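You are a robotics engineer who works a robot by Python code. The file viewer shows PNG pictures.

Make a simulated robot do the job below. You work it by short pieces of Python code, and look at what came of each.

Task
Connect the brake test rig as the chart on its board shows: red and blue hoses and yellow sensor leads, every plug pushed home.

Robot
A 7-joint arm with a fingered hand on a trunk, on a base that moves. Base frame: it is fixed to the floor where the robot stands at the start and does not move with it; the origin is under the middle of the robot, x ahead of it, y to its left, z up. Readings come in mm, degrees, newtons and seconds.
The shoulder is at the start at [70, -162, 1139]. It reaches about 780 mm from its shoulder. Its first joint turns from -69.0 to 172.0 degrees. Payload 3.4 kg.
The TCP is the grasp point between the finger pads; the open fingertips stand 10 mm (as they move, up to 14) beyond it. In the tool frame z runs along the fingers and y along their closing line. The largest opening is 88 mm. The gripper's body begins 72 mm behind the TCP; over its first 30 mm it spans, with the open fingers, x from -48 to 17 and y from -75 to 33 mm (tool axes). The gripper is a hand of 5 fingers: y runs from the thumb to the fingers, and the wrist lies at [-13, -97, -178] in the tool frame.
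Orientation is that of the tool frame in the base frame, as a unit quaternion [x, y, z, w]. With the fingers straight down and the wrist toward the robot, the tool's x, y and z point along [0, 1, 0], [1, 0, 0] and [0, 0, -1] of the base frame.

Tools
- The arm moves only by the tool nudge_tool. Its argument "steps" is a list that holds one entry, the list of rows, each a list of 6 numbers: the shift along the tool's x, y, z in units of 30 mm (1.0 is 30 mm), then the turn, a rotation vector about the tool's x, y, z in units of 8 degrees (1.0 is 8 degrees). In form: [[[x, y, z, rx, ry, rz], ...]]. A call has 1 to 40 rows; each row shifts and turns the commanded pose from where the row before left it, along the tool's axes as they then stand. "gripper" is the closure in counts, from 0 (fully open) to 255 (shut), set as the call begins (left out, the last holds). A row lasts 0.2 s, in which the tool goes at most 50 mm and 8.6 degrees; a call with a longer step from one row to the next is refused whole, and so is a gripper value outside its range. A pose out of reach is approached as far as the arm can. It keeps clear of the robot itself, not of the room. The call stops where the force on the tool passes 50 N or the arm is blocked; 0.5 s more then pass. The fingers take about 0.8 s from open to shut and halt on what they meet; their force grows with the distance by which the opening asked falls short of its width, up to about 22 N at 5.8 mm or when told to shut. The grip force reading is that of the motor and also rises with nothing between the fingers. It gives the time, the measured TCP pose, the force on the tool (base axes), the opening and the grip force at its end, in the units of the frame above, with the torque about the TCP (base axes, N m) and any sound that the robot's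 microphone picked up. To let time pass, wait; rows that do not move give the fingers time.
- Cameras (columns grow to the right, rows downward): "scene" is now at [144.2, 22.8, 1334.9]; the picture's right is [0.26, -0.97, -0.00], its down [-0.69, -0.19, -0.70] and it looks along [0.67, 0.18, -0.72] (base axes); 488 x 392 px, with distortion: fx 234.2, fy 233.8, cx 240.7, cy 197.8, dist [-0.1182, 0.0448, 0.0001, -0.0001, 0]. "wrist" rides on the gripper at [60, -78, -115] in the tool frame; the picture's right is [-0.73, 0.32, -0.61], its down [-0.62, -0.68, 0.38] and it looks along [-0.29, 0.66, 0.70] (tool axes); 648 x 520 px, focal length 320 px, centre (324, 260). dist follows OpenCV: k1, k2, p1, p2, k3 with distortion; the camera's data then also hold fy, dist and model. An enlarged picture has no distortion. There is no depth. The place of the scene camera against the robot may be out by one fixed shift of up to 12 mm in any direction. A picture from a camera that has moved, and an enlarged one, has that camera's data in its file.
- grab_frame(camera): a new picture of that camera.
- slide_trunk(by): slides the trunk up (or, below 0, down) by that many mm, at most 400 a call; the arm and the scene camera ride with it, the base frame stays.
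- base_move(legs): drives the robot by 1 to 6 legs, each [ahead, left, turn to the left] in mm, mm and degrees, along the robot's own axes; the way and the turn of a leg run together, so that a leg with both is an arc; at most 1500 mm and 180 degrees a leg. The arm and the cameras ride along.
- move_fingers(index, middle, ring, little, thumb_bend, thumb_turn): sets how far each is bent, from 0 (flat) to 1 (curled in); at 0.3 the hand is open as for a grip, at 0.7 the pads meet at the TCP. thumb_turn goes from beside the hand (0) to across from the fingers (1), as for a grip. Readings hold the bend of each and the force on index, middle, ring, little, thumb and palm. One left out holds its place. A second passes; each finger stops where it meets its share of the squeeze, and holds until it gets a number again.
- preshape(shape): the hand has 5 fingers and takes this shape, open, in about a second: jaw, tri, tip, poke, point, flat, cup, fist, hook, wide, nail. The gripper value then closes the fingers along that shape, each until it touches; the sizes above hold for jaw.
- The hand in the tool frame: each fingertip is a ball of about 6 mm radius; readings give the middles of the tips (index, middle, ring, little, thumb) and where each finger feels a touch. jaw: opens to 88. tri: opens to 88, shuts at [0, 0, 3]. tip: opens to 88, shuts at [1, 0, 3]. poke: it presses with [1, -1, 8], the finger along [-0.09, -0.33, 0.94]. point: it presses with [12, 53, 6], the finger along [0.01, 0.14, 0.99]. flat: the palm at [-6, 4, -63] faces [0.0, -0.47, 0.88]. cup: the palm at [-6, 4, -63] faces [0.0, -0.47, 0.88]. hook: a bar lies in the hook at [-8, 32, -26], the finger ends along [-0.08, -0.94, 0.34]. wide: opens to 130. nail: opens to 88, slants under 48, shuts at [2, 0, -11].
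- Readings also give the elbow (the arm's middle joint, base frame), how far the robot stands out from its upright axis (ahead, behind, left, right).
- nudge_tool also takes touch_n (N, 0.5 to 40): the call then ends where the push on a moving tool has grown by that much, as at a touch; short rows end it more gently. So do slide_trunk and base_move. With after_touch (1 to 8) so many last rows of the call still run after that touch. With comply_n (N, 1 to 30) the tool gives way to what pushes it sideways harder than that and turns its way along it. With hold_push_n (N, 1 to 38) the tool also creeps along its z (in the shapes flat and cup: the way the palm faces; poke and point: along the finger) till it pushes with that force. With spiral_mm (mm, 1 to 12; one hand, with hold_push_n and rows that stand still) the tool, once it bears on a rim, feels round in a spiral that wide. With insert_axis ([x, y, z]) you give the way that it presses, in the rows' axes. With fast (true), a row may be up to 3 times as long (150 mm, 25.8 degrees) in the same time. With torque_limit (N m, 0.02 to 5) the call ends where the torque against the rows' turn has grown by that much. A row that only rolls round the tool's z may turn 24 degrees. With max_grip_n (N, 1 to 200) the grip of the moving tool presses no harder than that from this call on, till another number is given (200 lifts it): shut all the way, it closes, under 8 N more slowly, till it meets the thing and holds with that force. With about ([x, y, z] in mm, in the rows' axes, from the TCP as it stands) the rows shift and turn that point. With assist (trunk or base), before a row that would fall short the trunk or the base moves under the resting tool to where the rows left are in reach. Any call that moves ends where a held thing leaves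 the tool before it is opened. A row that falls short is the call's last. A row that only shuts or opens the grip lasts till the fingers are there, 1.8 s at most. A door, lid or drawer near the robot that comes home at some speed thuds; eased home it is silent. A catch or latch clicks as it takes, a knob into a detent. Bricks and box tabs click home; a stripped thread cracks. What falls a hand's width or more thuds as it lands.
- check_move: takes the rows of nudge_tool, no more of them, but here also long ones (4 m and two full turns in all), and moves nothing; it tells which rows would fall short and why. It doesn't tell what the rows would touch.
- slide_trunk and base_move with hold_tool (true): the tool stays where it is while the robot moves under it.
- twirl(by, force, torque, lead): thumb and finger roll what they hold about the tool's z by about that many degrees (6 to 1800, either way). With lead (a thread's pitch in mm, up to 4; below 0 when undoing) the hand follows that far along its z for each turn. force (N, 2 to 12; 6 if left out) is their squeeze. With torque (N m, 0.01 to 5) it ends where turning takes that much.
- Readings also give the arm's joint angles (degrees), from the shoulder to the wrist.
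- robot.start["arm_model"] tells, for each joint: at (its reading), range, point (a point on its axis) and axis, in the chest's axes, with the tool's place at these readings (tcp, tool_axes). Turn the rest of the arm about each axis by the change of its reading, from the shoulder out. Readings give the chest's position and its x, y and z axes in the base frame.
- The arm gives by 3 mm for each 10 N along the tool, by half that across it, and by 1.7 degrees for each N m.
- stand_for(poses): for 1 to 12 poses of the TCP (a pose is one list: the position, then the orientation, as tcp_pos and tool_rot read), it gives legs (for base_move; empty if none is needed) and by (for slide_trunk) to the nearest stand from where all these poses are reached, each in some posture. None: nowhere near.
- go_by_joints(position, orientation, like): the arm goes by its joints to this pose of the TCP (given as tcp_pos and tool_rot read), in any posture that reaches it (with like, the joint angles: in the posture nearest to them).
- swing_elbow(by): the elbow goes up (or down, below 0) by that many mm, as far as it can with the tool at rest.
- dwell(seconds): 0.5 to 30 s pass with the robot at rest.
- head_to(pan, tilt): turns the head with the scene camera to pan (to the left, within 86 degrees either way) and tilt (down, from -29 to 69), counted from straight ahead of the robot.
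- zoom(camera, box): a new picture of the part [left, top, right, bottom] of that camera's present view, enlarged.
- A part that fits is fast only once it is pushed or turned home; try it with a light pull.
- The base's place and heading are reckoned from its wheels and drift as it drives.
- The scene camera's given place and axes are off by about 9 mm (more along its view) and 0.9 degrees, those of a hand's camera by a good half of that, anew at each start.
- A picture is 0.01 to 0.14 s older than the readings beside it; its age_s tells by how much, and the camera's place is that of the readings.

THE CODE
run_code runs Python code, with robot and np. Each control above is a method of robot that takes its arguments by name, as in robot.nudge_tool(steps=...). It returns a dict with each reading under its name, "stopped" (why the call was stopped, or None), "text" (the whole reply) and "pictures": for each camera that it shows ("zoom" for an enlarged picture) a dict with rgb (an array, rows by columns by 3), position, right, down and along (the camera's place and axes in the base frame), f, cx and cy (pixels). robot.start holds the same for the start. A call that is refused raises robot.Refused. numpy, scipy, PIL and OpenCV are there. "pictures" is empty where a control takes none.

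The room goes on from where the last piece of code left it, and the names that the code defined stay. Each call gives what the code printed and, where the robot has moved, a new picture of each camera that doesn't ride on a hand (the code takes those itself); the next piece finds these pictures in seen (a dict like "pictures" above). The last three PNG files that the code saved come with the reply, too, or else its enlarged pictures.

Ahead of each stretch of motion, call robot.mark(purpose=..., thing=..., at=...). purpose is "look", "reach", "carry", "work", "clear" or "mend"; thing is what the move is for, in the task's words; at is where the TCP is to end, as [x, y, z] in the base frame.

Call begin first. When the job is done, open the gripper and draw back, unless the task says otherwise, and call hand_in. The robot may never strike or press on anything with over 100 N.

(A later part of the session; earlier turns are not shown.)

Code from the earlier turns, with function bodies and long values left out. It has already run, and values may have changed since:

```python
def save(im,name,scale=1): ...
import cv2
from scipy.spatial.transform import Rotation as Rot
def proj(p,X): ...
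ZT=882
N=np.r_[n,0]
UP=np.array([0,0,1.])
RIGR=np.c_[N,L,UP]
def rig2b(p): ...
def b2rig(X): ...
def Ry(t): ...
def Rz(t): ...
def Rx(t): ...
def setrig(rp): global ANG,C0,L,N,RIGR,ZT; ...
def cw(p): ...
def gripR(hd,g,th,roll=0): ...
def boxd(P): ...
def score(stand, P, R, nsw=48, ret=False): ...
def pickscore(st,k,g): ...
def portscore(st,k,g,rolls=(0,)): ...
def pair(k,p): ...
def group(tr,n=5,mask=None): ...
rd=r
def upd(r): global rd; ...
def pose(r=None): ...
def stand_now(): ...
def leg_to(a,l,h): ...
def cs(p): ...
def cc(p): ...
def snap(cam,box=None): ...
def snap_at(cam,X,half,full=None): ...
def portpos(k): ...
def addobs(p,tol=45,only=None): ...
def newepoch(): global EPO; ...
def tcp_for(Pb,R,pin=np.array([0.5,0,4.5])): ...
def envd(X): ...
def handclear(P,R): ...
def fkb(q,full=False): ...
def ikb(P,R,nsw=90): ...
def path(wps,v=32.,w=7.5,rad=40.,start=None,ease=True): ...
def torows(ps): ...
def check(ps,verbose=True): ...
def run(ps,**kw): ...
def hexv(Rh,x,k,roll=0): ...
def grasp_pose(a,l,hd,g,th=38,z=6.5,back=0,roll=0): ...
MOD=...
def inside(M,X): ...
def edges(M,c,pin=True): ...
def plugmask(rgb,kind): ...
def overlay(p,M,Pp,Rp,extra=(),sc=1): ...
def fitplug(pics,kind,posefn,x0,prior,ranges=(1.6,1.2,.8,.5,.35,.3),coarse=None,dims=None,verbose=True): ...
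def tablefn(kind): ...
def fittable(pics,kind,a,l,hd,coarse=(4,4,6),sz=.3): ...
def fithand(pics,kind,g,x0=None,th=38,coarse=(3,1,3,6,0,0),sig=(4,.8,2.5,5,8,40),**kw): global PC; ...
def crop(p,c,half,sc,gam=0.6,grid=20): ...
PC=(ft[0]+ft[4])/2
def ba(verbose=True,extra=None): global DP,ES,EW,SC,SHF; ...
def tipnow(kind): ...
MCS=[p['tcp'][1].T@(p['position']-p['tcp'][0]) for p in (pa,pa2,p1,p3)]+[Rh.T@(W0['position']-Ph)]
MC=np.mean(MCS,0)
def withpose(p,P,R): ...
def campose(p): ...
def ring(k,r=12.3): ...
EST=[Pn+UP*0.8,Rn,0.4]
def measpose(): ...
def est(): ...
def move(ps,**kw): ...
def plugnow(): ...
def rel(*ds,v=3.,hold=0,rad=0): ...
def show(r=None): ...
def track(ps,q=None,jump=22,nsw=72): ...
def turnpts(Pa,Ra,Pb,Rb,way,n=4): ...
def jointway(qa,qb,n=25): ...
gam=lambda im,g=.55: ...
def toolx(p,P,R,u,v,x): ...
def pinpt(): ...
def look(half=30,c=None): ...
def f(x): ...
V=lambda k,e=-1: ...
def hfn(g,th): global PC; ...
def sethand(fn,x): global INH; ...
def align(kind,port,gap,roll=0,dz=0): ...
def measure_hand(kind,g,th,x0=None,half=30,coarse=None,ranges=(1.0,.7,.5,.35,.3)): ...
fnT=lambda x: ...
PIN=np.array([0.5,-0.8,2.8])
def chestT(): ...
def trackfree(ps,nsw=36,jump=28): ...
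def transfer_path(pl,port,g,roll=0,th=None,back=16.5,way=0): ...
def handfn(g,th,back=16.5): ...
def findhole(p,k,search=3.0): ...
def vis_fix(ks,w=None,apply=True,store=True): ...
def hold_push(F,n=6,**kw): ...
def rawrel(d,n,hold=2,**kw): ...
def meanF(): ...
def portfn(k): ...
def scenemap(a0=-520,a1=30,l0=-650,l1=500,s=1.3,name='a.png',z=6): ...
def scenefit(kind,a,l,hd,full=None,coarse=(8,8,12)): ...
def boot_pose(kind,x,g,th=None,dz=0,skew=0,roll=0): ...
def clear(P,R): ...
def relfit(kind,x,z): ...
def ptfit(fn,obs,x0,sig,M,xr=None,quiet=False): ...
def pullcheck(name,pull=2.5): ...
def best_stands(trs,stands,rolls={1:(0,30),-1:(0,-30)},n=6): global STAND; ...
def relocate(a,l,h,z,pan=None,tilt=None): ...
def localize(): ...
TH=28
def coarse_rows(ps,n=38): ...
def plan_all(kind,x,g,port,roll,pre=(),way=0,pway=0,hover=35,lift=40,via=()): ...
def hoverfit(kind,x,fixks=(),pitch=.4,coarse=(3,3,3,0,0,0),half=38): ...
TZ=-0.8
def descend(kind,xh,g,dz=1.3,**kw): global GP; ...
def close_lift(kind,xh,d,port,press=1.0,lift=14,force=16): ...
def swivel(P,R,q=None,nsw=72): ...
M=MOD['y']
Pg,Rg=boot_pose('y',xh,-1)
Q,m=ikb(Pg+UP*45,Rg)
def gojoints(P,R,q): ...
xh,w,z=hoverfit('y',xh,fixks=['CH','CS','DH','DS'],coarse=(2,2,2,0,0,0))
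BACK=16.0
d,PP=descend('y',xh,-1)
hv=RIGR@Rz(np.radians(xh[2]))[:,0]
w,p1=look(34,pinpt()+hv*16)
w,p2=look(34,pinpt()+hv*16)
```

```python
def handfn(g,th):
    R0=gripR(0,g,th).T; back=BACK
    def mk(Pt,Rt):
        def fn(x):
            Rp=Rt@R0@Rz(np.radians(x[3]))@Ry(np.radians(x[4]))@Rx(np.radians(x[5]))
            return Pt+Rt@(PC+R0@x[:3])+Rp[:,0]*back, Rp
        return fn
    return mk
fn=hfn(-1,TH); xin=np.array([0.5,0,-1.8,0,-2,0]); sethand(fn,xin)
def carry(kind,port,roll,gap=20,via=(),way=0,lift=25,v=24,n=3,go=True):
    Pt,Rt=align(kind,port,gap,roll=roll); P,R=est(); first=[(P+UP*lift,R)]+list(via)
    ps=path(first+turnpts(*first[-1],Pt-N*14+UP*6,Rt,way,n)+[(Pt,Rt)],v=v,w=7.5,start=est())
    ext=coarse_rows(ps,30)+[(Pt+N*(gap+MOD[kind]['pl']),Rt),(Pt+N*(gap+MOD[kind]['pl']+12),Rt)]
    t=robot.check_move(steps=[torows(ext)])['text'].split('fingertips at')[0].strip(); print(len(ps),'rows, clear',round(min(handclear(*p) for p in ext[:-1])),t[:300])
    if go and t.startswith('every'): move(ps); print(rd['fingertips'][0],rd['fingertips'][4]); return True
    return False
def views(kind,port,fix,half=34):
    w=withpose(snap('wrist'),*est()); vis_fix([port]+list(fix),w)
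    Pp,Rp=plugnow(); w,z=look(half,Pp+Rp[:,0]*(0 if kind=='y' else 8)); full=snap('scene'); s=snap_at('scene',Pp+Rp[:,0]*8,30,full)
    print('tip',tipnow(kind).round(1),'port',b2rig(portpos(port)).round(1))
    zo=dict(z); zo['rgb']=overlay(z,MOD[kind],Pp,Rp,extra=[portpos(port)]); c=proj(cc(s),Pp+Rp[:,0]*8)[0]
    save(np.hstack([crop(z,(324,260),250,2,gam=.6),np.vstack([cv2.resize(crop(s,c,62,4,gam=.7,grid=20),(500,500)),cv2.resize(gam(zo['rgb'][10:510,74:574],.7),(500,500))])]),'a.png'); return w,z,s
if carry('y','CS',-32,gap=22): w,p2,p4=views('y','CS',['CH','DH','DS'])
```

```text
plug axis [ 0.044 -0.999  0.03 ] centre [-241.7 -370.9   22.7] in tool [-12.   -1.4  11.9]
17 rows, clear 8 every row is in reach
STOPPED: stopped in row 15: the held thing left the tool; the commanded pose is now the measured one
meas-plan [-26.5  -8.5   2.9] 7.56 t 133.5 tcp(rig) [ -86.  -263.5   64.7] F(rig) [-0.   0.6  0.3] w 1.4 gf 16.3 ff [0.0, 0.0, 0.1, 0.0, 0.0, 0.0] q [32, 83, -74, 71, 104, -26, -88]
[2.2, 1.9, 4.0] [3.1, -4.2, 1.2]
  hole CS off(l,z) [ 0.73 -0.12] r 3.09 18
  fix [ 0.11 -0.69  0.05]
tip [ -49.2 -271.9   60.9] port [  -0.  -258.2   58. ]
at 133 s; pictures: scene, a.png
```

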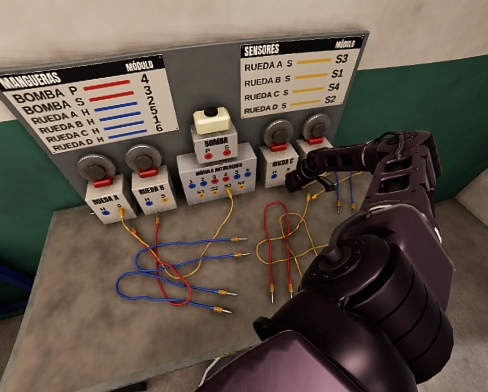

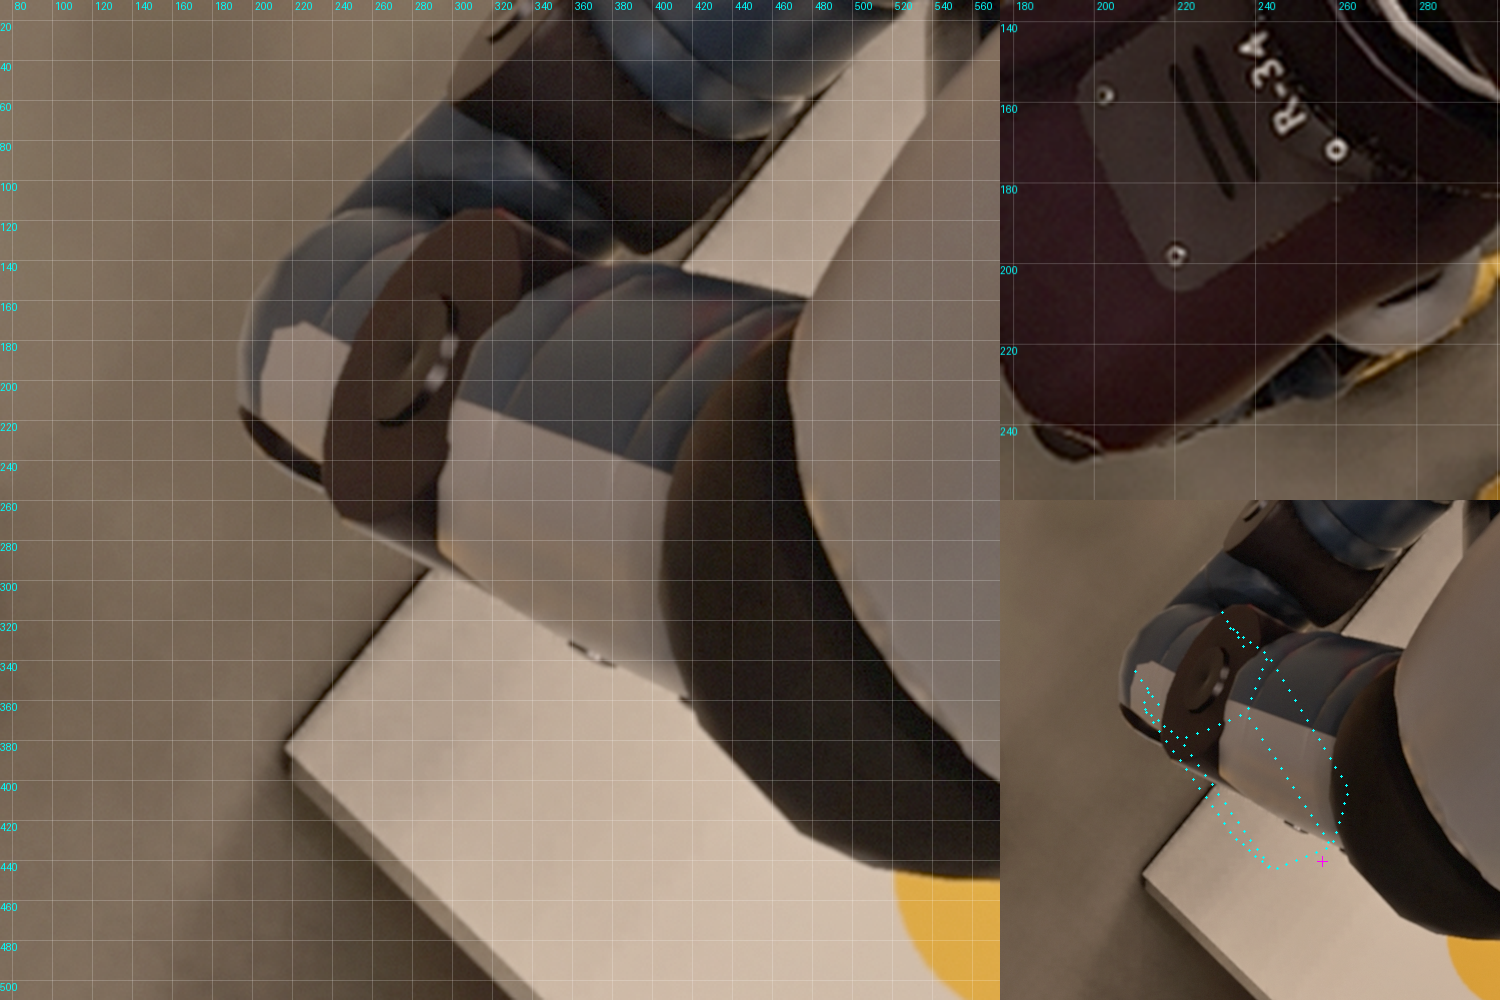

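```python
robot.mark(purpose='mend',thing='yellow plug that slipped out on the way to RUEDA C S',at=(est()[0]+RIGR@np.array([-50,-10,50.])).tolist())
move(rel((-50,-10,50),v=25),gripper=180)
w=withpose(snap('wrist'),*est()); save(w['rgb'],'b.png',1.3); full=scenemap(-450,30,-480,50,2.0)
```

```text
meas-plan [-0.4 -0.3 -1.9] 0.05 t 134.6 tcp(rig) [-136.9 -274.5  113. ] F(rig) [-0.5  0.  -0.1] w 27.8 gf 0.0 ff [0.0, 0.0, 0.0, 0.0, 0.0, 0.1] q [29, 97, -76, 90, 99, -20, -78]
at 135 s; pictures: scene, b.png, a.png
```

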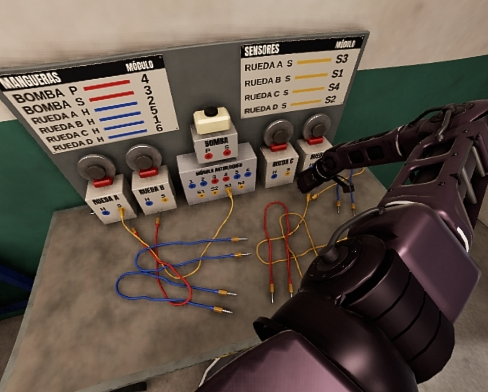

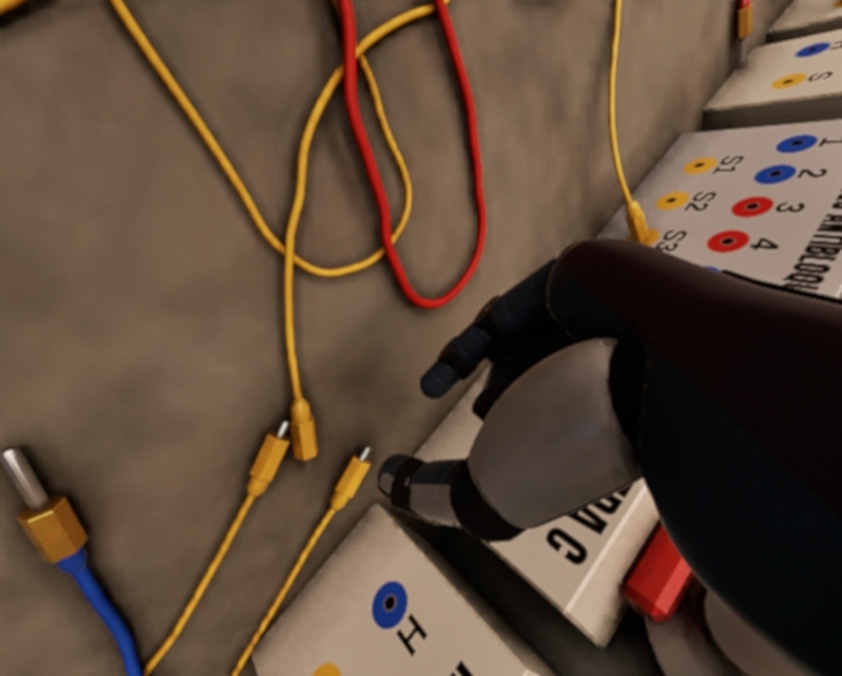

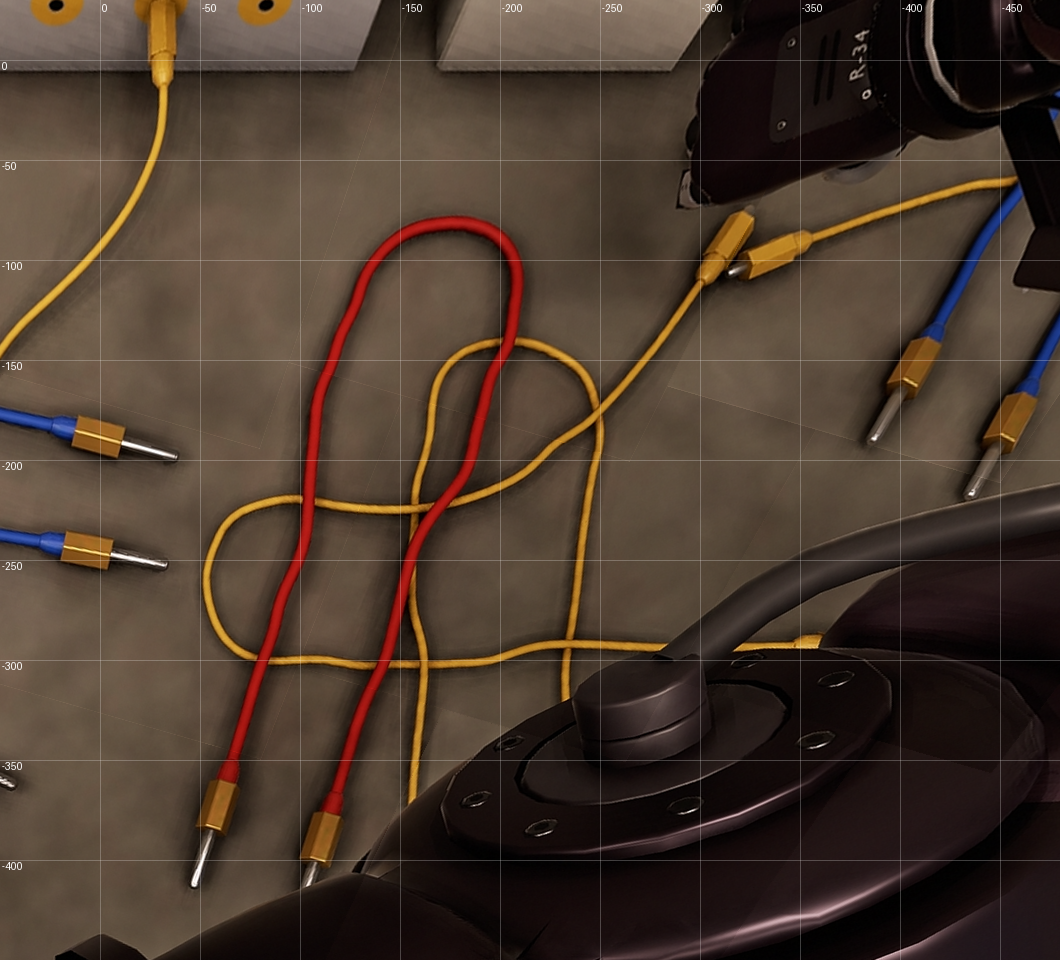

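```python
vis_fix(['DH','S1','S2','4','3'],w); w=withpose(w,*est())
z=withpose(snap_at('wrist',rig2b([-85,-320,6]),50,w),*est())
pr=lambda y:np.array([(y[3]-TZ-12*np.abs(np.sin(np.radians(y[5]))))/.3,y[4]/8,y[5]/2])
xa=fitplug([z],'y',tablefn('y'),[-85,-317,-38,-.8,0,0],pr,coarse=(4,4,6,0,0,0))
x4b=fitplug([z],'y',tablefn('y'),[-96,-335,108,-.8,0,0],pr,coarse=(4,4,6,0,0,0))
x4a=fitplug([z],'y',tablefn('y'),[-42,-319,108,-.8,0,0],pr,coarse=(4,4,6,0,0,0))
zo=dict(z)
for xx in (xa,x4b,x4a): zo['rgb']=overlay(zo,M,*tablefn('y')(xx))
save(zo['rgb'],'a.png',1.4)
Pp,Rp=tablefn('y')(xa); Pq,Rq=tablefn('y')(x4b)
print('Y4b tip, front in Y3a frame',(Pq+Rq[:,0]*22-Pp)@Rp,(Pq+Rq[:,0]*12-Pp)@Rp,(Pq-Pp)@Rp)
TH=46; BACK=17
Pg,Rg=boot_pose('y',xa,1); print(clear(Pg,Rg))
for pw_ in (1,-1):
    for roll in (0,25): ps1=plan_all('y',xa,1,'CS',roll,pway=pw_)
    b,q=track(ps1); print(pw_,b,None if q is None else q[-1].round())
Q,m=ikb(Pg+UP*45,Rg); qc=np.array(rd['joint angles'])
for i in np.argsort(-m)[:8]: print(Q[i].round(),m[i].round(),jointway(qc,Q[i]))
```

```text
hole DH off(l,z) [ 0.83 -0.14] r 3.69 46
  hole S1 off(l,z) [0.47 1.32] r 3.11 39
  hole S2 off(l,z) [0.67 1.13] r 3.15 42
  hole 4 off(l,z) [0.94 0.95] r 3.63 44
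  hole 3 off(l,z) [0.85 1.02] r 3.62 41
  fix [-0.02 -0.92 -0.83]
fit [ -91.66 -314.14  -34.51   -0.65    1.21   -0.22] inliers 87 of 110
fit [ -98.81 -333.06  112.8    -1.09   -3.75   -0.  ] inliers 86 of 118
fit [ -36.17 -316.28   97.75   -5.05  -10.22    9.13] inliers 69 of 120
Y4b tip, front in Y3a frame [-13.688  -7.765  -0.225] [ -5.272 -13.165  -0.143] [  4.827 -19.646  -0.044]
[ 79  55  28  22  17  34  11  30  47   7  22  12  13   6   7   3   5  77  77  71  73 109 110 104 106]
roll 0 rows 24 21 clear 38 9 | every row is in reach
roll 25 rows 24 21 clear 38 13 | every row is in reach
1 -998.6488928833007 [ 53.   6. 112.  67.  54.  20. -43.]
roll 0 rows 36 21 clear 38 9 | would fall short: row 11, 12, 13, 14, 15, 16, 17, 18, 19, 20 (row 11: joint 7 at its end (1 is at the shoulder); short by 3.0 mm and 15.0 degrees; another posture of the arm reaches the last pose; with assist the robot looks for a place from which the rows are in reach)
roll 25 rows 36 21 clear 38 13 | would fall short: row 11, 12, 13, 14, 15, 16, 17, 18, 19, 20 (row 11: joint 7 at its end (1 is at the shoulder); short by 3.0 mm and 15.0 degrees; another posture of the arm reaches the last pose; with assist the robot looks for a place from which the rows are in reach)
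-1 15.413476500228164 [ 26.   6.  67.  67. -73. -52. 128.]
[  57.    7.  115.   70. -130.  -17.  138.] 30.0 (-31, 441, 53)
[ 57.   7. 115.  70.  50.  17. -42.] 30.0 (-13, 439, 53)
[ 55.   6. 112.  70.  57.  19. -47.] 29.0 (-15, 434, 53)
[  55.    6.  112.   70. -123.  -19.  133.] 29.0 (-32, 435, 53)
[ 59.   7. 119.  70.  41.  16. -36.] 28.0 (-11, 444, 53)
[ 28.   5.  70.  70. -74. -50. 125.] 28.0 (-32, 344, 53)
[ 28.   5.  70.  70. 106.  50. -55.] 28.0 (-45, 385, 53)
[ 26.   6.  66.  70. 109.  53. -54.] 28.0 (-37, 380, 53)
at 135 s; pictures: scene, a.png
```

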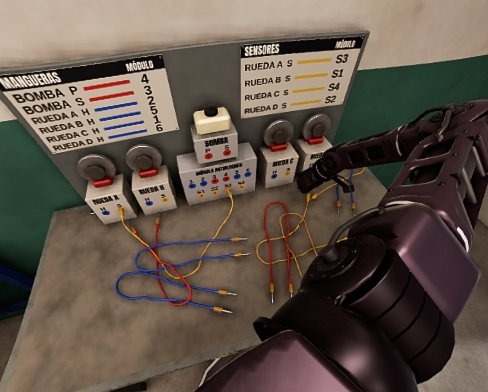

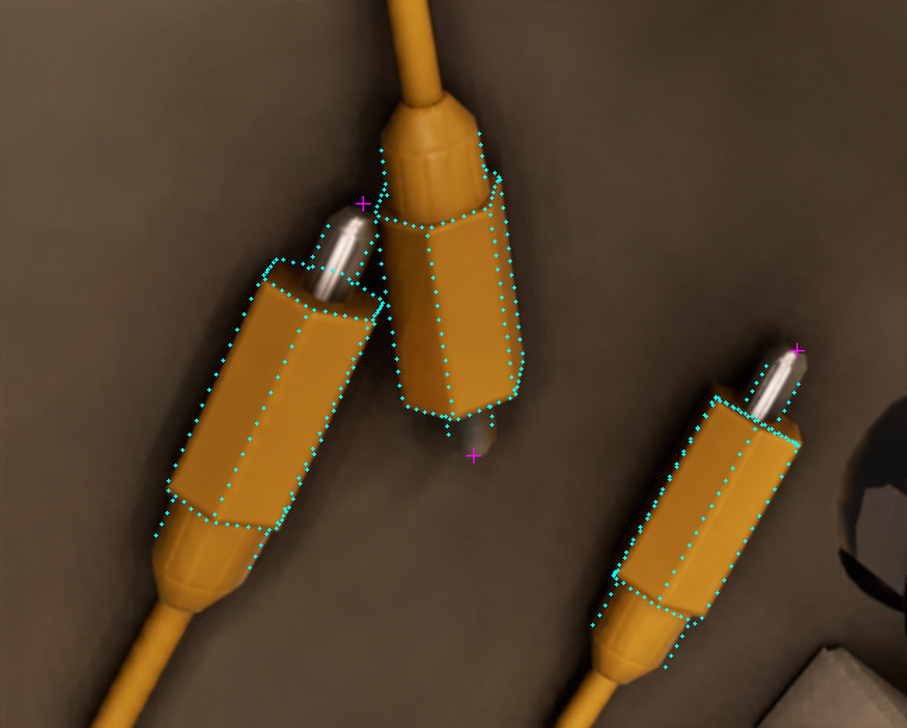

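```python
Pg,Rg=boot_pose('y',xa,1,skew=-10); P,R=est()
ps=path(turnpts(P,R,Pg+UP*85-N*25,Rg,1,4)+[(Pg+UP*35,Rg)],start=est())
if check(ps): move(ps)
xa2,w,z=hoverfit('y',xa,fixks=['CH','CS','DH','DS'],coarse=(2,2,2,0,0,0))
swivel(*est())
```

```text
23 rows; hand clearance 38.0 | every row is in reach
meas-plan [-1.2  2.   1.6] 0.4 t 140.2 tcp(rig) [-108.6 -300.3   44. ] F(rig) [ 0.1  0.8 -0.2] w 28.2 gf 0.0 ff [0.0, 0.0, 0.1, 0.0, 0.0, 0.0] q [63, 57, -129, 60, 62, -72, -149]
  hole DH off(l,z) [-1.66 -3.94] r 3.8 44
  hole DS off(l,z) [-3.34 -4.35] r 3.32 45
  fix [ 1.67 -0.76  1.91]
fit [ -89.99 -313.18  -34.68   -0.63   -0.48   -0.14] inliers 36 of 110
[  73   50 -155   59   78  -61 -146] -8 [-261. -135.  393.]
[  67   55 -137   59   67  -69 -148] 10 [-275. -160.  384.]
[  56   59 -115   59   55  -76 -152] 5 [-291. -181.  369.]
[  43   61  -90   59   43  -82 -158] -1 [-310. -195.  350.]
[  30   59  -65   59   31  -87 -164] -6 [-329. -202.  328.]
at 140 s; pictures: scene, a.png
```

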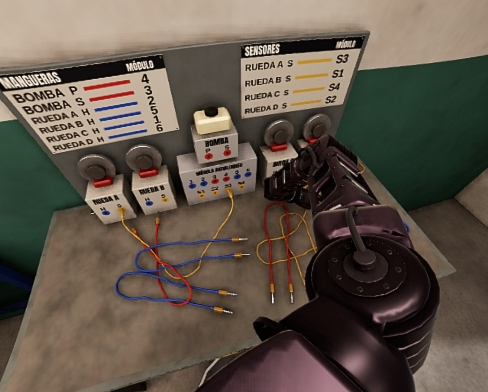

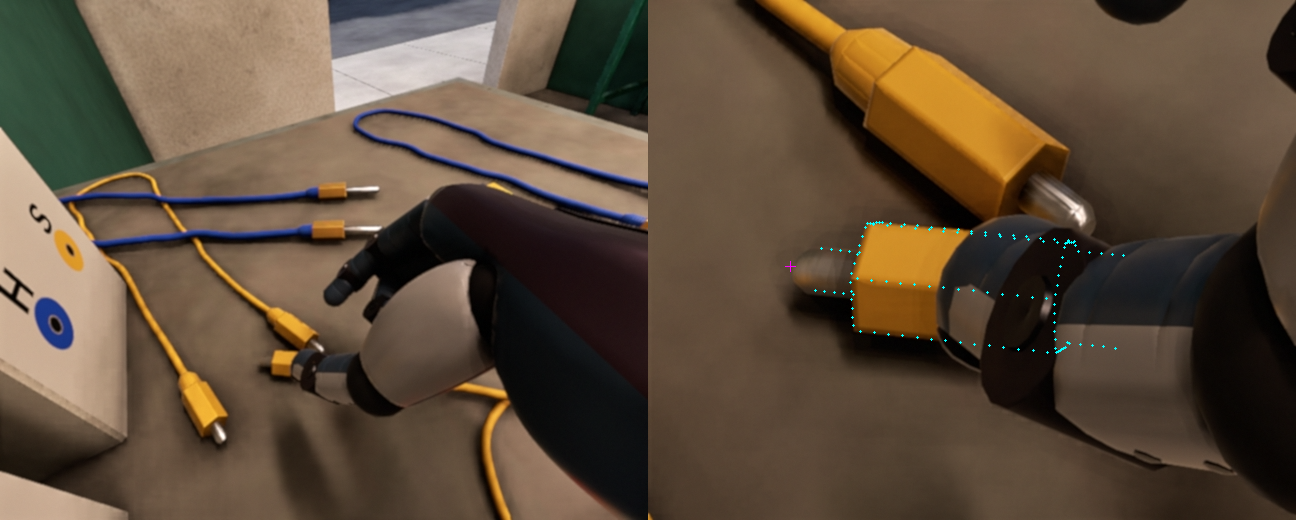

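```python
print(np.mean(MCS,0),np.std(MCS,0),len(MCS),MC)
ba(2)
```

```text
[  59.749  -78.122 -115.14 ] [0.865 0.948 0.791] 54 [  60.104  -79.165 -115.217]
rig [716.099 213.162 880.666  16.003] +- [0.622 0.552 0.703 0.065] sc 0.0015 cost 34.6 437
 ES [ -6.761   2.877 -23.867  -0.664  -0.049   0.365   0.   ] [ 2.53  -0.528  1.478] 
 EW [-2.509 -1.062  7.518 -0.078 -0.153 -0.073  0.001] +- [0.502 0.516 0.656 0.068 0.07  0.04  0.002]
   s 0 20 [0.2 0.6] 0.06
   s 0 12 [-0.   0.5] 0.05
   s 0 18 [-0.5 -0.4] 0.05
   w 0 5 [0.4 0.3] 0.05
   s 1 20 [ 0.3 -0.1] 0.07
   w 1 21 [0.6 1.1] 0.17
   w 1 8 [-0.5  0.3] 0.12
   w 1 3 [-0.3 -0.3] 0.06
   w 1 2 [ 0.  -0.7] 0.01
   s 1 5 [ 0.3 -0.2] 0.03
   w 1 2 [-0.3  0.1] 0.03
   s 1 1 [ 0.2 -0.2] 0.0
   w 1 3 [0.7 0.7] 0.08
   w 1 3 [ 1.1 -0.2] 0.03
   w 1 3 [-0.  -0.3] 0.06
   w 1 2 [-0.   0.6] 0.12
   s 2 18 [-0.1  0. ] 0.11
   w 2 2 [-0.2  0.5] 0.01
   w 2 2 [-0.4 -0.2] 0.0
   w 2 2 [ 0.3 -0.5] 0.02
   w 2 1 [-0.1 -0.1] 0.0
   w 2 5 [-0.5 -0.2] 0.08
   w 2 2 [-0.4 -0.4] 0.04
at 140 s; pictures: none, as the robot has not moved
```

```python
MC=np.array([60.,-78.,-115.])
Pm,Rm=measpose(); EST[0],EST[1],EST[2]=Pm,Rm,.45
vis_fix(['DH','DS'],store=False)
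z=withpose(snap_at('wrist',rig2b([-85,-320,6]),45,snap('wrist')),*est())
xa=fitplug([z],'y',tablefn('y'),xa,pr,coarse=(2,2,0,0,0,0)); x4a=fitplug([withpose(snap_at('wrist',rig2b([-42,-319,6]),35,snap('wrist')),*est())],'y',tablefn('y'),[-42,-319,108,-.8,0,0],pr,coarse=(4,4,6,0,0,0))
Pp,Rp=tablefn('y')(xa); B=Pp+Rp@np.array([-23,7.5,0]); B[2]=ZT+6.8
Rg=RIGR@gripR(xa[2]-10,1,TH); Pg=B-Rg@PIN
ps=path([(Pg+UP*6,Rg)],start=est(),v=12,ease=False); ps+=path([(Pg,Rg)],v=3,start=ps[-1],ease=False)[1:]
if check(ps): move(ps,touch_n=4)
print('pinch',b2rig(pinpt()),rd['fingertips'])
w,p0=look(40,pinpt()+Rp[:,0]*14); save(np.hstack([w['rgb'],gam(overlay(p0,M,Pp,Rp,extra=[pinpt()]),.7)]),'a.png')
```

```text
hole DH off(l,z) [-0.9  -1.13] r 3.73 46
  hole DS off(l,z) [-1.33 -1.25] r 3.24 44
  fix [0.54 0.07 0.48]
fit [ -89.97 -313.53  -32.81   -0.19   -0.45   -2.49] inliers 36 of 110
fit [ -40.26 -313.1   106.65    1.38   -0.14   -0.93] inliers 103 of 118
6 rows; hand clearance 4.5 | every row is in reach
meas-plan [ 0.6 -0.9  1. ] 0.49 t 142.4 tcp(rig) [-107.4 -294.8    9.3] F(rig) [-0.9 -0.7  1. ] w 28.2 gf 0.0 ff [0.0, 0.0, 0.0, 0.0, 0.1, 0.0] q [56, 50, -127, 50, 64, -68, -151]
pinch [-105.464 -295.166    7.623] [[0.2, 19.1, 2.8], [-7.0, -2.8, -40.0], [-20.9, -5.6, -47.0], [-31.1, -7.1, -51.1], [0.3, -20.1, 1.7]]
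at 142 s; pictures: scene, a.png
```

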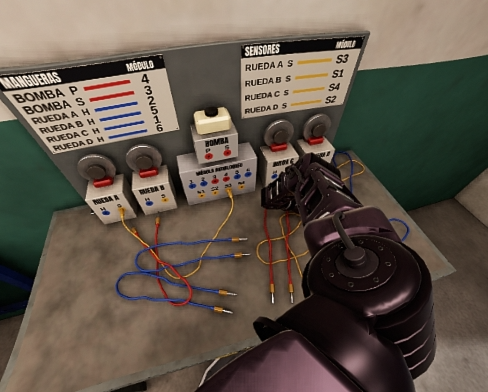

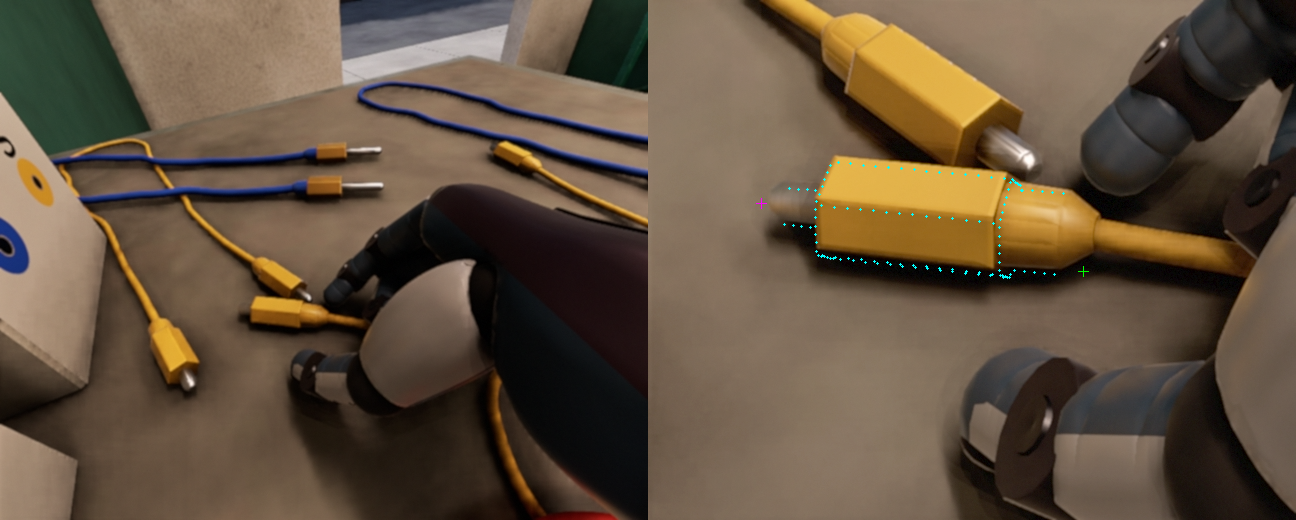

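```python
dd=Rz(np.radians(xa[2]))@np.array([3,4.,-0.3]); move(rel(tuple(dd),v=2),gripper=216); print('pinch',b2rig(pinpt()),rd['fingertips'][0],rd['fingertips'][4])
w,p0=look(36,pinpt()+Rp[:,0]*14)
xb=fitplug([p0],'y',tablefn('y'),xa+[2,3,-12,0,0,0],pr,coarse=(4,4,10,0,0,0)); Pp,Rp=tablefn('y')(xb)
print('boot - pinch',(Pp-Rp[:,0]*BACK-pinpt())@(RIGR@Rz(np.radians(xb[2]))))
save(np.hstack([w['rgb'],gam(overlay(p0,M,Pp,Rp,extra=[pinpt()]),.7)]),'a.png')
```

```text
meas-plan [-1.5  0.7  1.1] 0.33 t 143.5 tcp(rig) [-103.1 -292.4    9.3] F(rig) [-1.6  0.2  3.6] w 13.8 gf 5.9 ff [0.1, 0.0, 0.0, 0.0, 0.1, 0.1] q [55, 49, -127, 48, 65, -68, -152]
pinch [-102.589 -291.07    11.217] [1.5, 1.6, -1.2] [1.1, -4.4, -0.7]
fit [ -79.98 -308.94  -31.99    1.35    1.07   -7.37] inliers 81 of 110
boot - pinch [11.781 -3.177 -6.046]
at 144 s; pictures: scene, a.png
```

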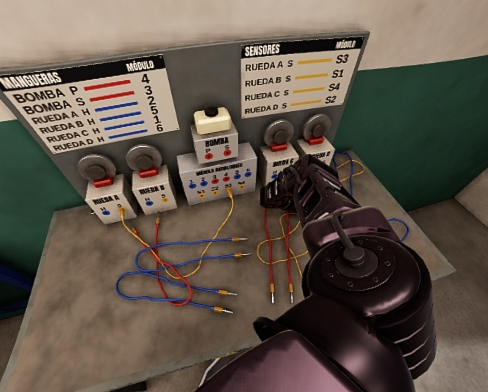

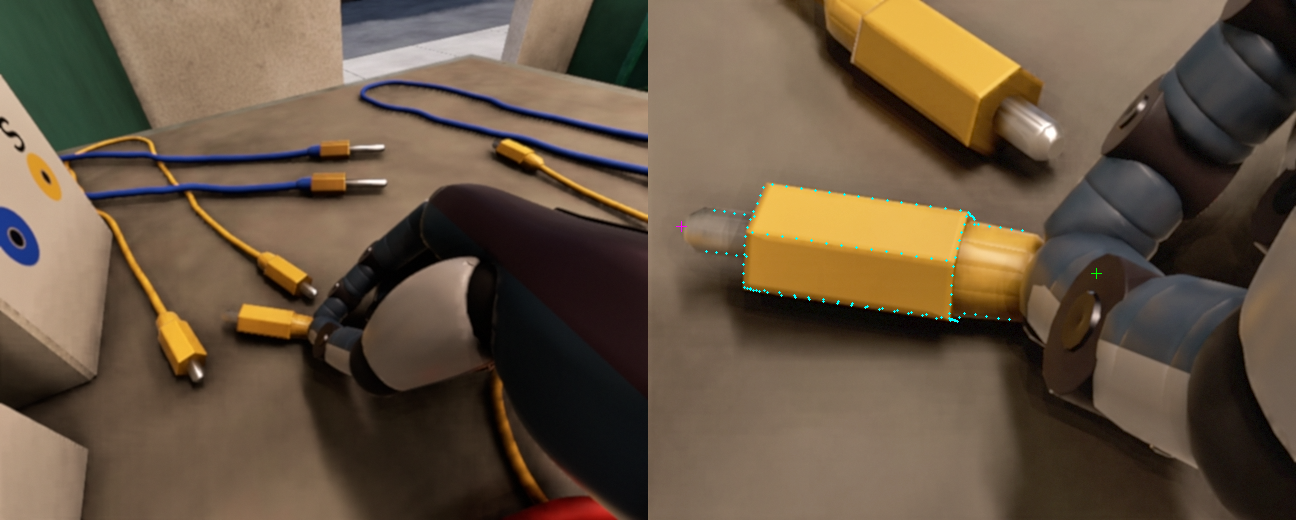

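```python
move(rel((0,0,3),hold=2),gripper=186); print(rd['fingertips'][0],rd['fingertips'][4])
w,p0=look(40,pinpt()+Rp[:,0]*18)
xb=fitplug([p0],'y',tablefn('y'),[xb[0],xb[1],xb[2],-.8,0,0],pr,coarse=(3,3,4,0,0,0)); Pp,Rp=tablefn('y')(xb)
save(np.hstack([w['rgb'],gam(overlay(p0,M,Pp,Rp,extra=[pinpt()]),.7)]),'b.png')
```

```text
meas-plan [ 1.6 -0.9 -1.2] 0.15 t 144.6 tcp(rig) [-102.2 -293.2   11.3] F(rig) [ 0.3 -0.4  0.4] w 23.8 gf 0.1 ff [0.0, 0.0, 0.0, 0.0, 0.0, 0.0] q [56, 50, -127, 48, 65, -68, -152]
   mean F(rig) [-0.1 -0.1  0.3]
[-1.0, 17.8, 3.7] [-0.1, -18.4, 3.1]
fit [ -80.43 -308.8   -30.13    0.32   -0.03    0.63] inliers 78 of 110
at 145 s; pictures: scene, b.png
```

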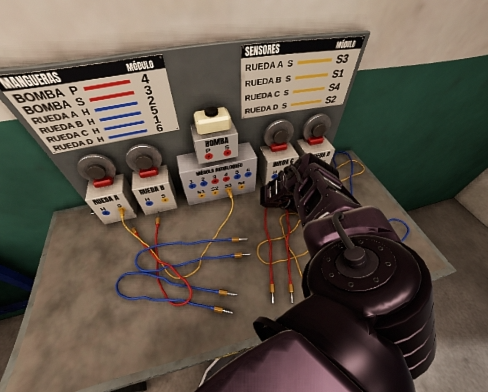

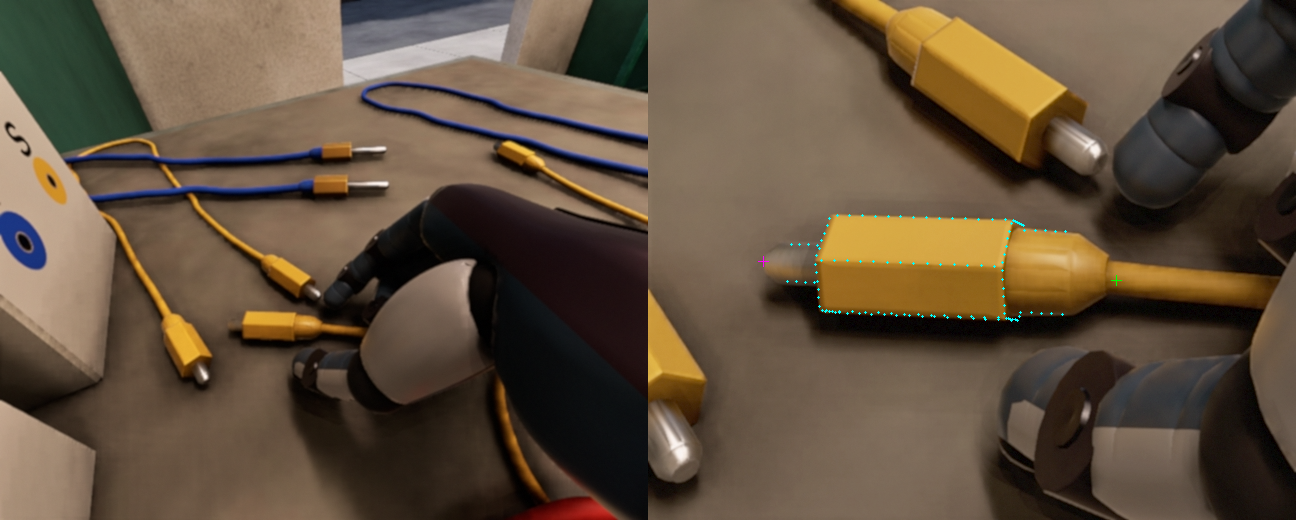

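```python
Pg,Rg=boot_pose('y',xb,1); Pg=Pg+Rp[:,1]*3.0+UP*0.0
P,R=est(); ps=path([(P+Rp[:,1]*4+UP*1.5,Rg),(Pg+UP*3,Rg),(Pg-UP*0.3,Rg)],start=est(),v=3,w=4,rad=0,ease=False)
if check(ps): move(ps,gripper=194)
def closeview(kind,xh,g):
    w,p0=look(34 if kind=='y' else 42,pinpt()+tablefn(kind)(xh)[1][:,0]*(14 if kind=='y' else 22))
    Pp,Rp=tablefn(kind)(xh); fn=lambda y:(Pp+RIGR@y[:3],Rp@Rz(np.radians(y[3]))@Ry(np.radians(y[4]))@Rx(np.radians(y[5])))
    y=fitplug([p0],kind,fn,np.zeros(6),lambda y:np.array(y)/np.array([1,1,.7,1.5,.5,2]),coarse=(2.5,2.5,2,0,0,0)); Pp,Rp=fn(y)
    B=Pp-Rp[:,0]*BACK; d=(B-pinpt())@(RIGR@Rz(np.radians(xh[2]))); print('boot - pinch (along,left,up)',d.round(2),rd['fingertips'][0],rd['fingertips'][4])
    save(np.hstack([w['rgb'],gam(overlay(p0,MOD[kind],Pp,Rp,extra=[pinpt(),B]),.7)]),'a.png'); return d,(Pp,Rp)
d,PP=closeview('y',xb,1)
```

```text
8 rows; hand clearance 3.9 | every row is in reach
meas-plan [-0.4 -0.6  0.8] 0.19 t 146.5 tcp(rig) [ -96.6 -297.4    8.2] F(rig) [-0.6  0.1  4.8] w 20.5 gf 0.1 ff [2.9, 0.0, 0.1, 0.0, 1.6, 0.1] q [55, 55, -126, 57, 49, -64, -149]
   > touch: [[-3.3, 17.5, 8.8], -, -, -, [-2.9, -19.0, 8.5]]
fit [-0.41  0.2  -0.11  2.7   0.62  0.19] inliers 85 of 110
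boot - pinch (along,left,up) [-0.52 -3.04  0.27] [0.1, 15.7, 4.4] [0.2, -17.1, 2.3]
at 147 s; pictures: scene, a.png
```

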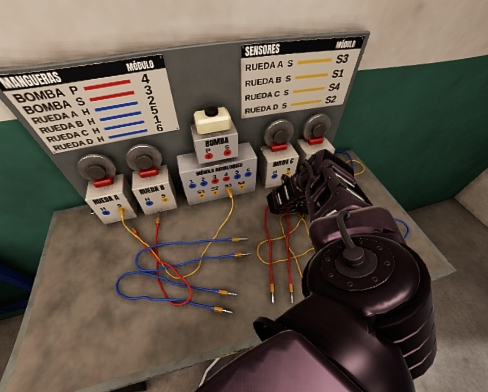

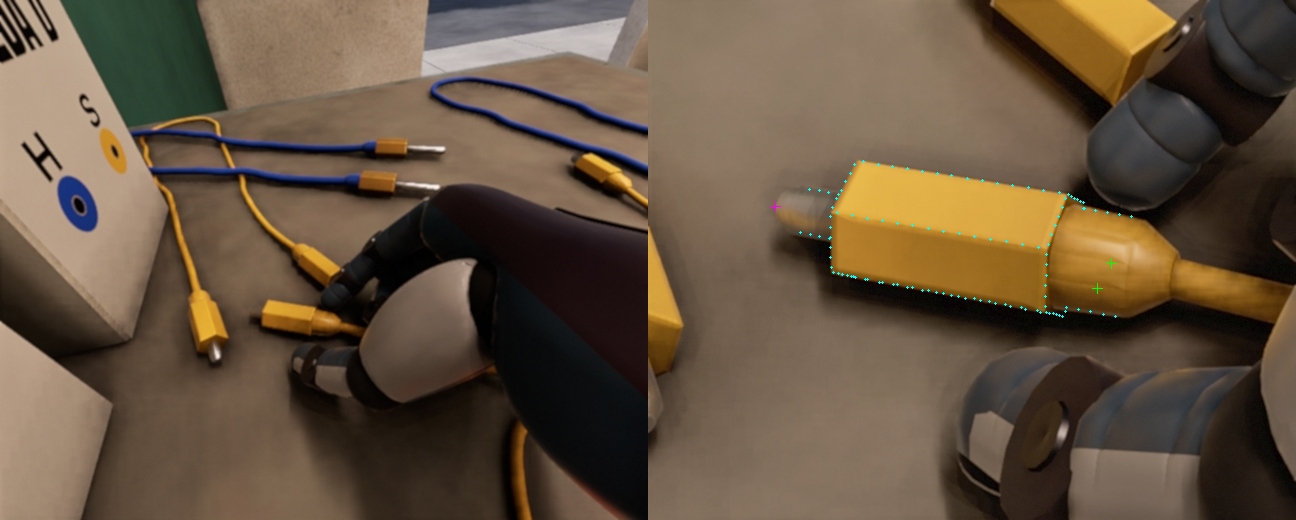

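```python
close_lift('y',xb,np.array([0,-2.5,0]),'CS',press=1.2,force=14)
def inhand(kind,g,x0=None,coarse=(2,1,2,5,5,0),sig=(3,.7,2,8,10,25),half=None):
    global XIN
    fn=hfn(g,TH); x0=np.zeros(6) if x0 is None else np.array(x0,float); Pp,Rp=fn(x0)
    w,z=look(half or (34 if kind=='y' else 44),Pp+Rp[:,0]*(0 if kind=='y' else 8))
    x=fitplug([z],kind,fn,x0,lambda x:np.array(x)/np.array(sig)*2,coarse=coarse); sethand(fn,x); XIN=x; return w,z
w,z=inhand('y',1); save(np.hstack([w['rgb'],gam(overlay(z,M,*plugnow(),extra=[pinpt()]),.7)]),'a.png')
```

```text
correct [-1.  -1.7  1.2]
meas-plan [1.5 0.  0.1] 0.07 t 147.8 tcp(rig) [ -96.2 -299.5   10.1] F(rig) [ 0.3 -0.2  0.9] w 4.9 gf 6.1 ff [6.5, 0.0, 0.0, 0.0, 7.2, 0.0] q [55, 55, -126, 58, 49, -64, -149]
   mean F(rig) [0.2 0.  1.4]
   > touch: [[1.1, 3.7, 3.4], -, -, -, [0.5, -6.6, 4.1]]
[1.4, 6.7, 4.9] [0.2, -10.3, 2.0]
meas-plan [-0.1  0.5 -1.6] 0.12 t 148.9 tcp(rig) [ -97.4 -299.3   22.6] F(rig) [-0.5 -0.7 -0.2] w 4.3 gf 6.0 ff [5.7, 0.1, 0.1, 0.0, 5.6, 0.0] q [58, 58, -126, 62, 48, -66, -148]
   > touch: [[1.0, 3.8, 4.8], -, -, -, [0.1, -6.0, 2.9]]
[1.4, 6.7, 4.9] [0.2, -10.3, 2.0]
fit [-0.71 -0.07 -0.47  5.3   1.55 -1.4 ] inliers 62 of 90
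plug axis [ 0.906 -0.422 -0.027] centre [ -78.5 -306.1   20.3] in tool [11.4 -3.3 15.8]
at 149 s; pictures: scene, a.png
```

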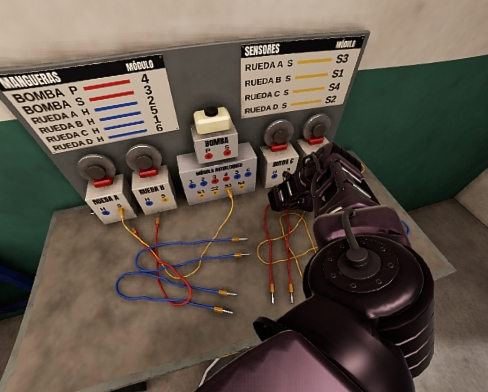

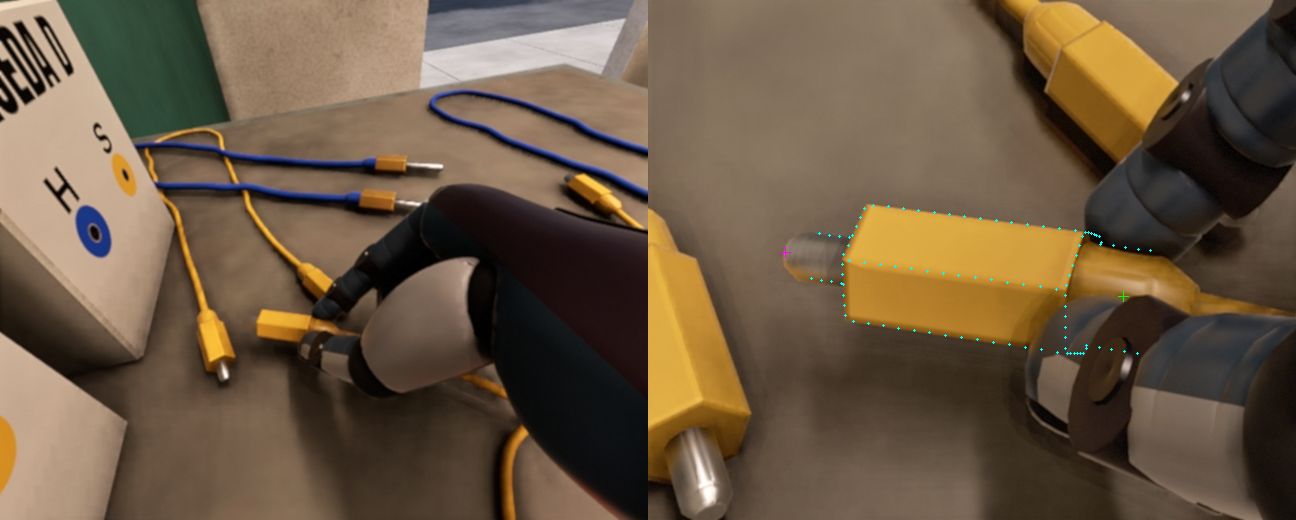

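```python
def preview(kind,g,port,fix,coarse=(1,.6,1,4,4,0)):
    w=withpose(snap('wrist'),*est()); vis_fix([port]+list(fix),w)
    w,z=inhand(kind,g,XIN,coarse=coarse); print('tip',tipnow(kind).round(2),'port',b2rig(portpos(port)).round(2))
    save(np.hstack([w['rgb'],gam(overlay(z,MOD[kind],*plugnow(),extra=[portpos(port)]),.7)]),'a.png'); return w,z
if carry('y','CS',10,gap=12,lift=18,v=18,n=2): w,z=preview('y',1,'CS',['DH','DS'])
```

```text
8 rows, clear 19 every row is in reach
meas-plan [-0.6 -0.3 -0.5] 0.41 t 150.8 tcp(rig) [ -53.8 -259.8   59.3] F(rig) [-0.6 -0.  -1.2] w 6.4 gf 6.0 ff [5.7, 0.0, 0.1, 0.0, 5.7, 0.1] q [63, 71, -123, 78, 22, -54, -150]
   > touch: [[1.3, 2.1, 4.2], -, -, -, [0.9, -7.0, 3.0]]
[0.6, 7.3, 3.2] [2.8, -10.4, 2.3]
  hole CS off(l,z) [-0.35 -0.92] r 3.28 46
  hole DH off(l,z) [-0.92 -0.88] r 3.67 38
  hole DS off(l,z) [-1.13 -0.94] r 3.21 38
  fix [0.46 0.09 0.21]
fit [-1.33  1.56  0.48 -3.89  0.39 -1.84] inliers 58 of 90
plug axis [ 0.987 -0.159 -0.002] centre [ -34.7 -260.1   60.1] in tool [12.8 -2.  13.7]
tip [ -13.01 -263.66   60.06] port [   0.   -258.31   58.04]
at 151 s; pictures: scene, a.png
```

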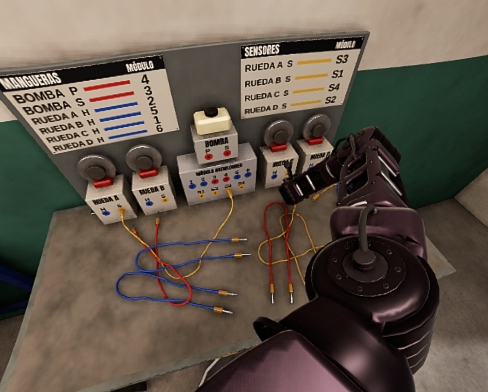

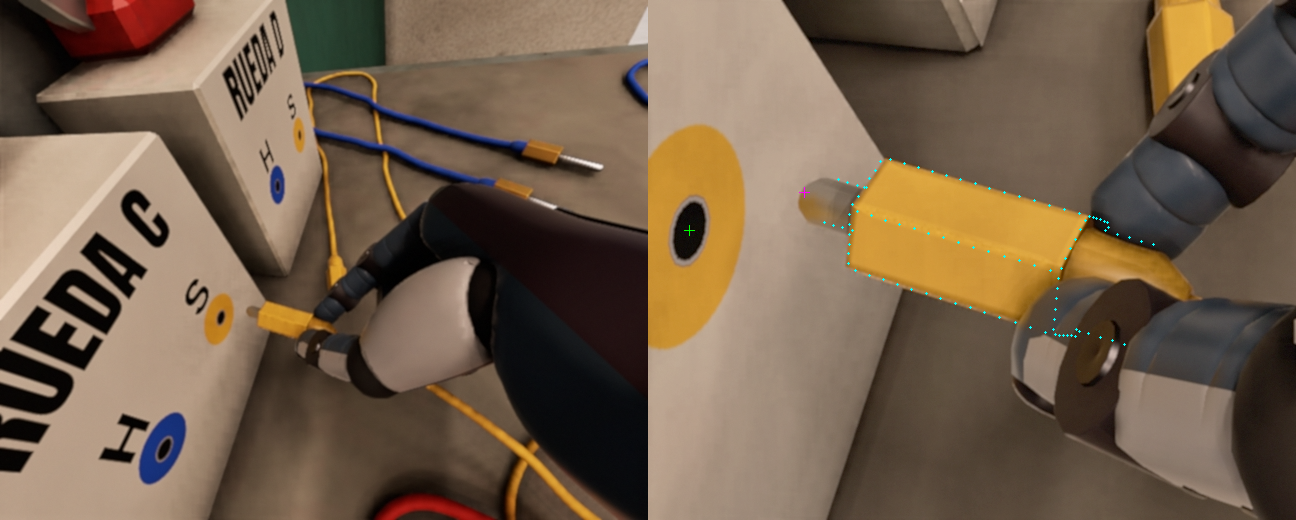

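```python
_fit=fitplug
def fitq(pics,kind,fn,x):
    """edge support of a pose: mean gradient across model edges"""
    M_=MOD[kind];Pp,Rp=fn(x);tot=[]
    for p in pics:
        q=cc(p); im=cv2.GaussianBlur(np.sqrt(p['rgb'].astype(np.float32))*16,(0,0),1.2); m=cv2.dilate(plugmask(p['rgb'],kind).astype(np.uint8),np.ones((7,7)))>0
        E,T,K=edges(M_,Rp.T@(q['position']-Pp),pin=(kind=='h')); X=Pp+E@Rp.T; uv=proj(q,X); t=proj(q,X+.1*T@Rp.T)-uv; t/=np.linalg.norm(t,axis=1)[:,None]; n=np.c_[-t[:,1],t[:,0]]
        f=lambda g:cv2.remap(im,g[None,:,0].astype(np.float32),g[None,:,1].astype(np.float32),cv2.INTER_LINEAR)[0]
        gr=np.linalg.norm(f(uv+1.5*n)-f(uv-1.5*n),axis=1); g=np.round(uv).astype(int); ok=m[np.clip(g[:,1],0,m.shape[0]-1),np.clip(g[:,0],0,m.shape[1]-1)]|(K==3)
        tot.append((np.minimum(gr,12)*ok*(K!=2)).sum()/12)
    return sum(tot)
def multifit(pics,kind,fn,x0,prior,coarse,starts,ranges=(1.2,.8,.5,.35,.3)):
    xc=_fit(pics,kind,fn,x0,prior,coarse=coarse,verbose=False); out=[]
    for d in starts:
        x=_fit(pics,kind,fn,xc+np.array(d),prior,ranges=ranges,verbose=False); out.append((fitq(pics,kind,fn,x)-0.25*np.sum(np.array(prior(x))**2),x))
    out.sort(key=lambda t:-t[0])
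    for sc_,x in out[:3]: print('  ',round(sc_,1),x.round(2))
    return out[0][1]
def inhand(kind,g,x0=None,coarse=(2,1,2,5,5,0),sig=(3,1.,2,10,10,40),half=None,z=None):
    global XIN
    fn=hfn(g,TH); x0=np.zeros(6) if x0 is None else np.array(x0,float); Pp,Rp=fn(x0); w=None
    if z is None: w,z=look(half or (34 if kind=='y' else 44),Pp+Rp[:,0]*(0 if kind=='y' else 8))
    st=[(0,0,0,a,b,r) for r in (-14,-7,0,7,14) for a,b in ((0,0),(2.5,-3),(-2.5,3))]
    x=multifit([z],kind,fn,x0,lambda x:np.array(x)/np.array(sig)*2,coarse,st); sethand(fn,x); XIN=x; return w,z
inhand('y',1,XIN,coarse=(1,1,1,2,2,0),z=z); print(tipnow('y')); im0=gam(overlay(z,M,*plugnow()),.7); V=lambda k,e=-1: hexv(M['Rh'],e*M['Lh']/2,k)
save(np.hstack([im0,crop(z,(300,240),130,2,gam=.8)]),'a.png',1.3)
```

```text
73.7 [-1.08  1.18 -0.08 -3.65 -0.04 -2.43]
   73.7 [-1.07  1.18 -0.08 -3.65 -0.05 -2.43]
   73.7 [-1.08  1.18 -0.07 -3.65 -0.04 -2.43]
plug axis [ 0.988 -0.157  0.006] centre [ -34.5 -260.4   59.6] in tool [12.7 -1.6 14.2]
[ -12.762 -263.853   59.766]
at 151 s; pictures: a.png
```

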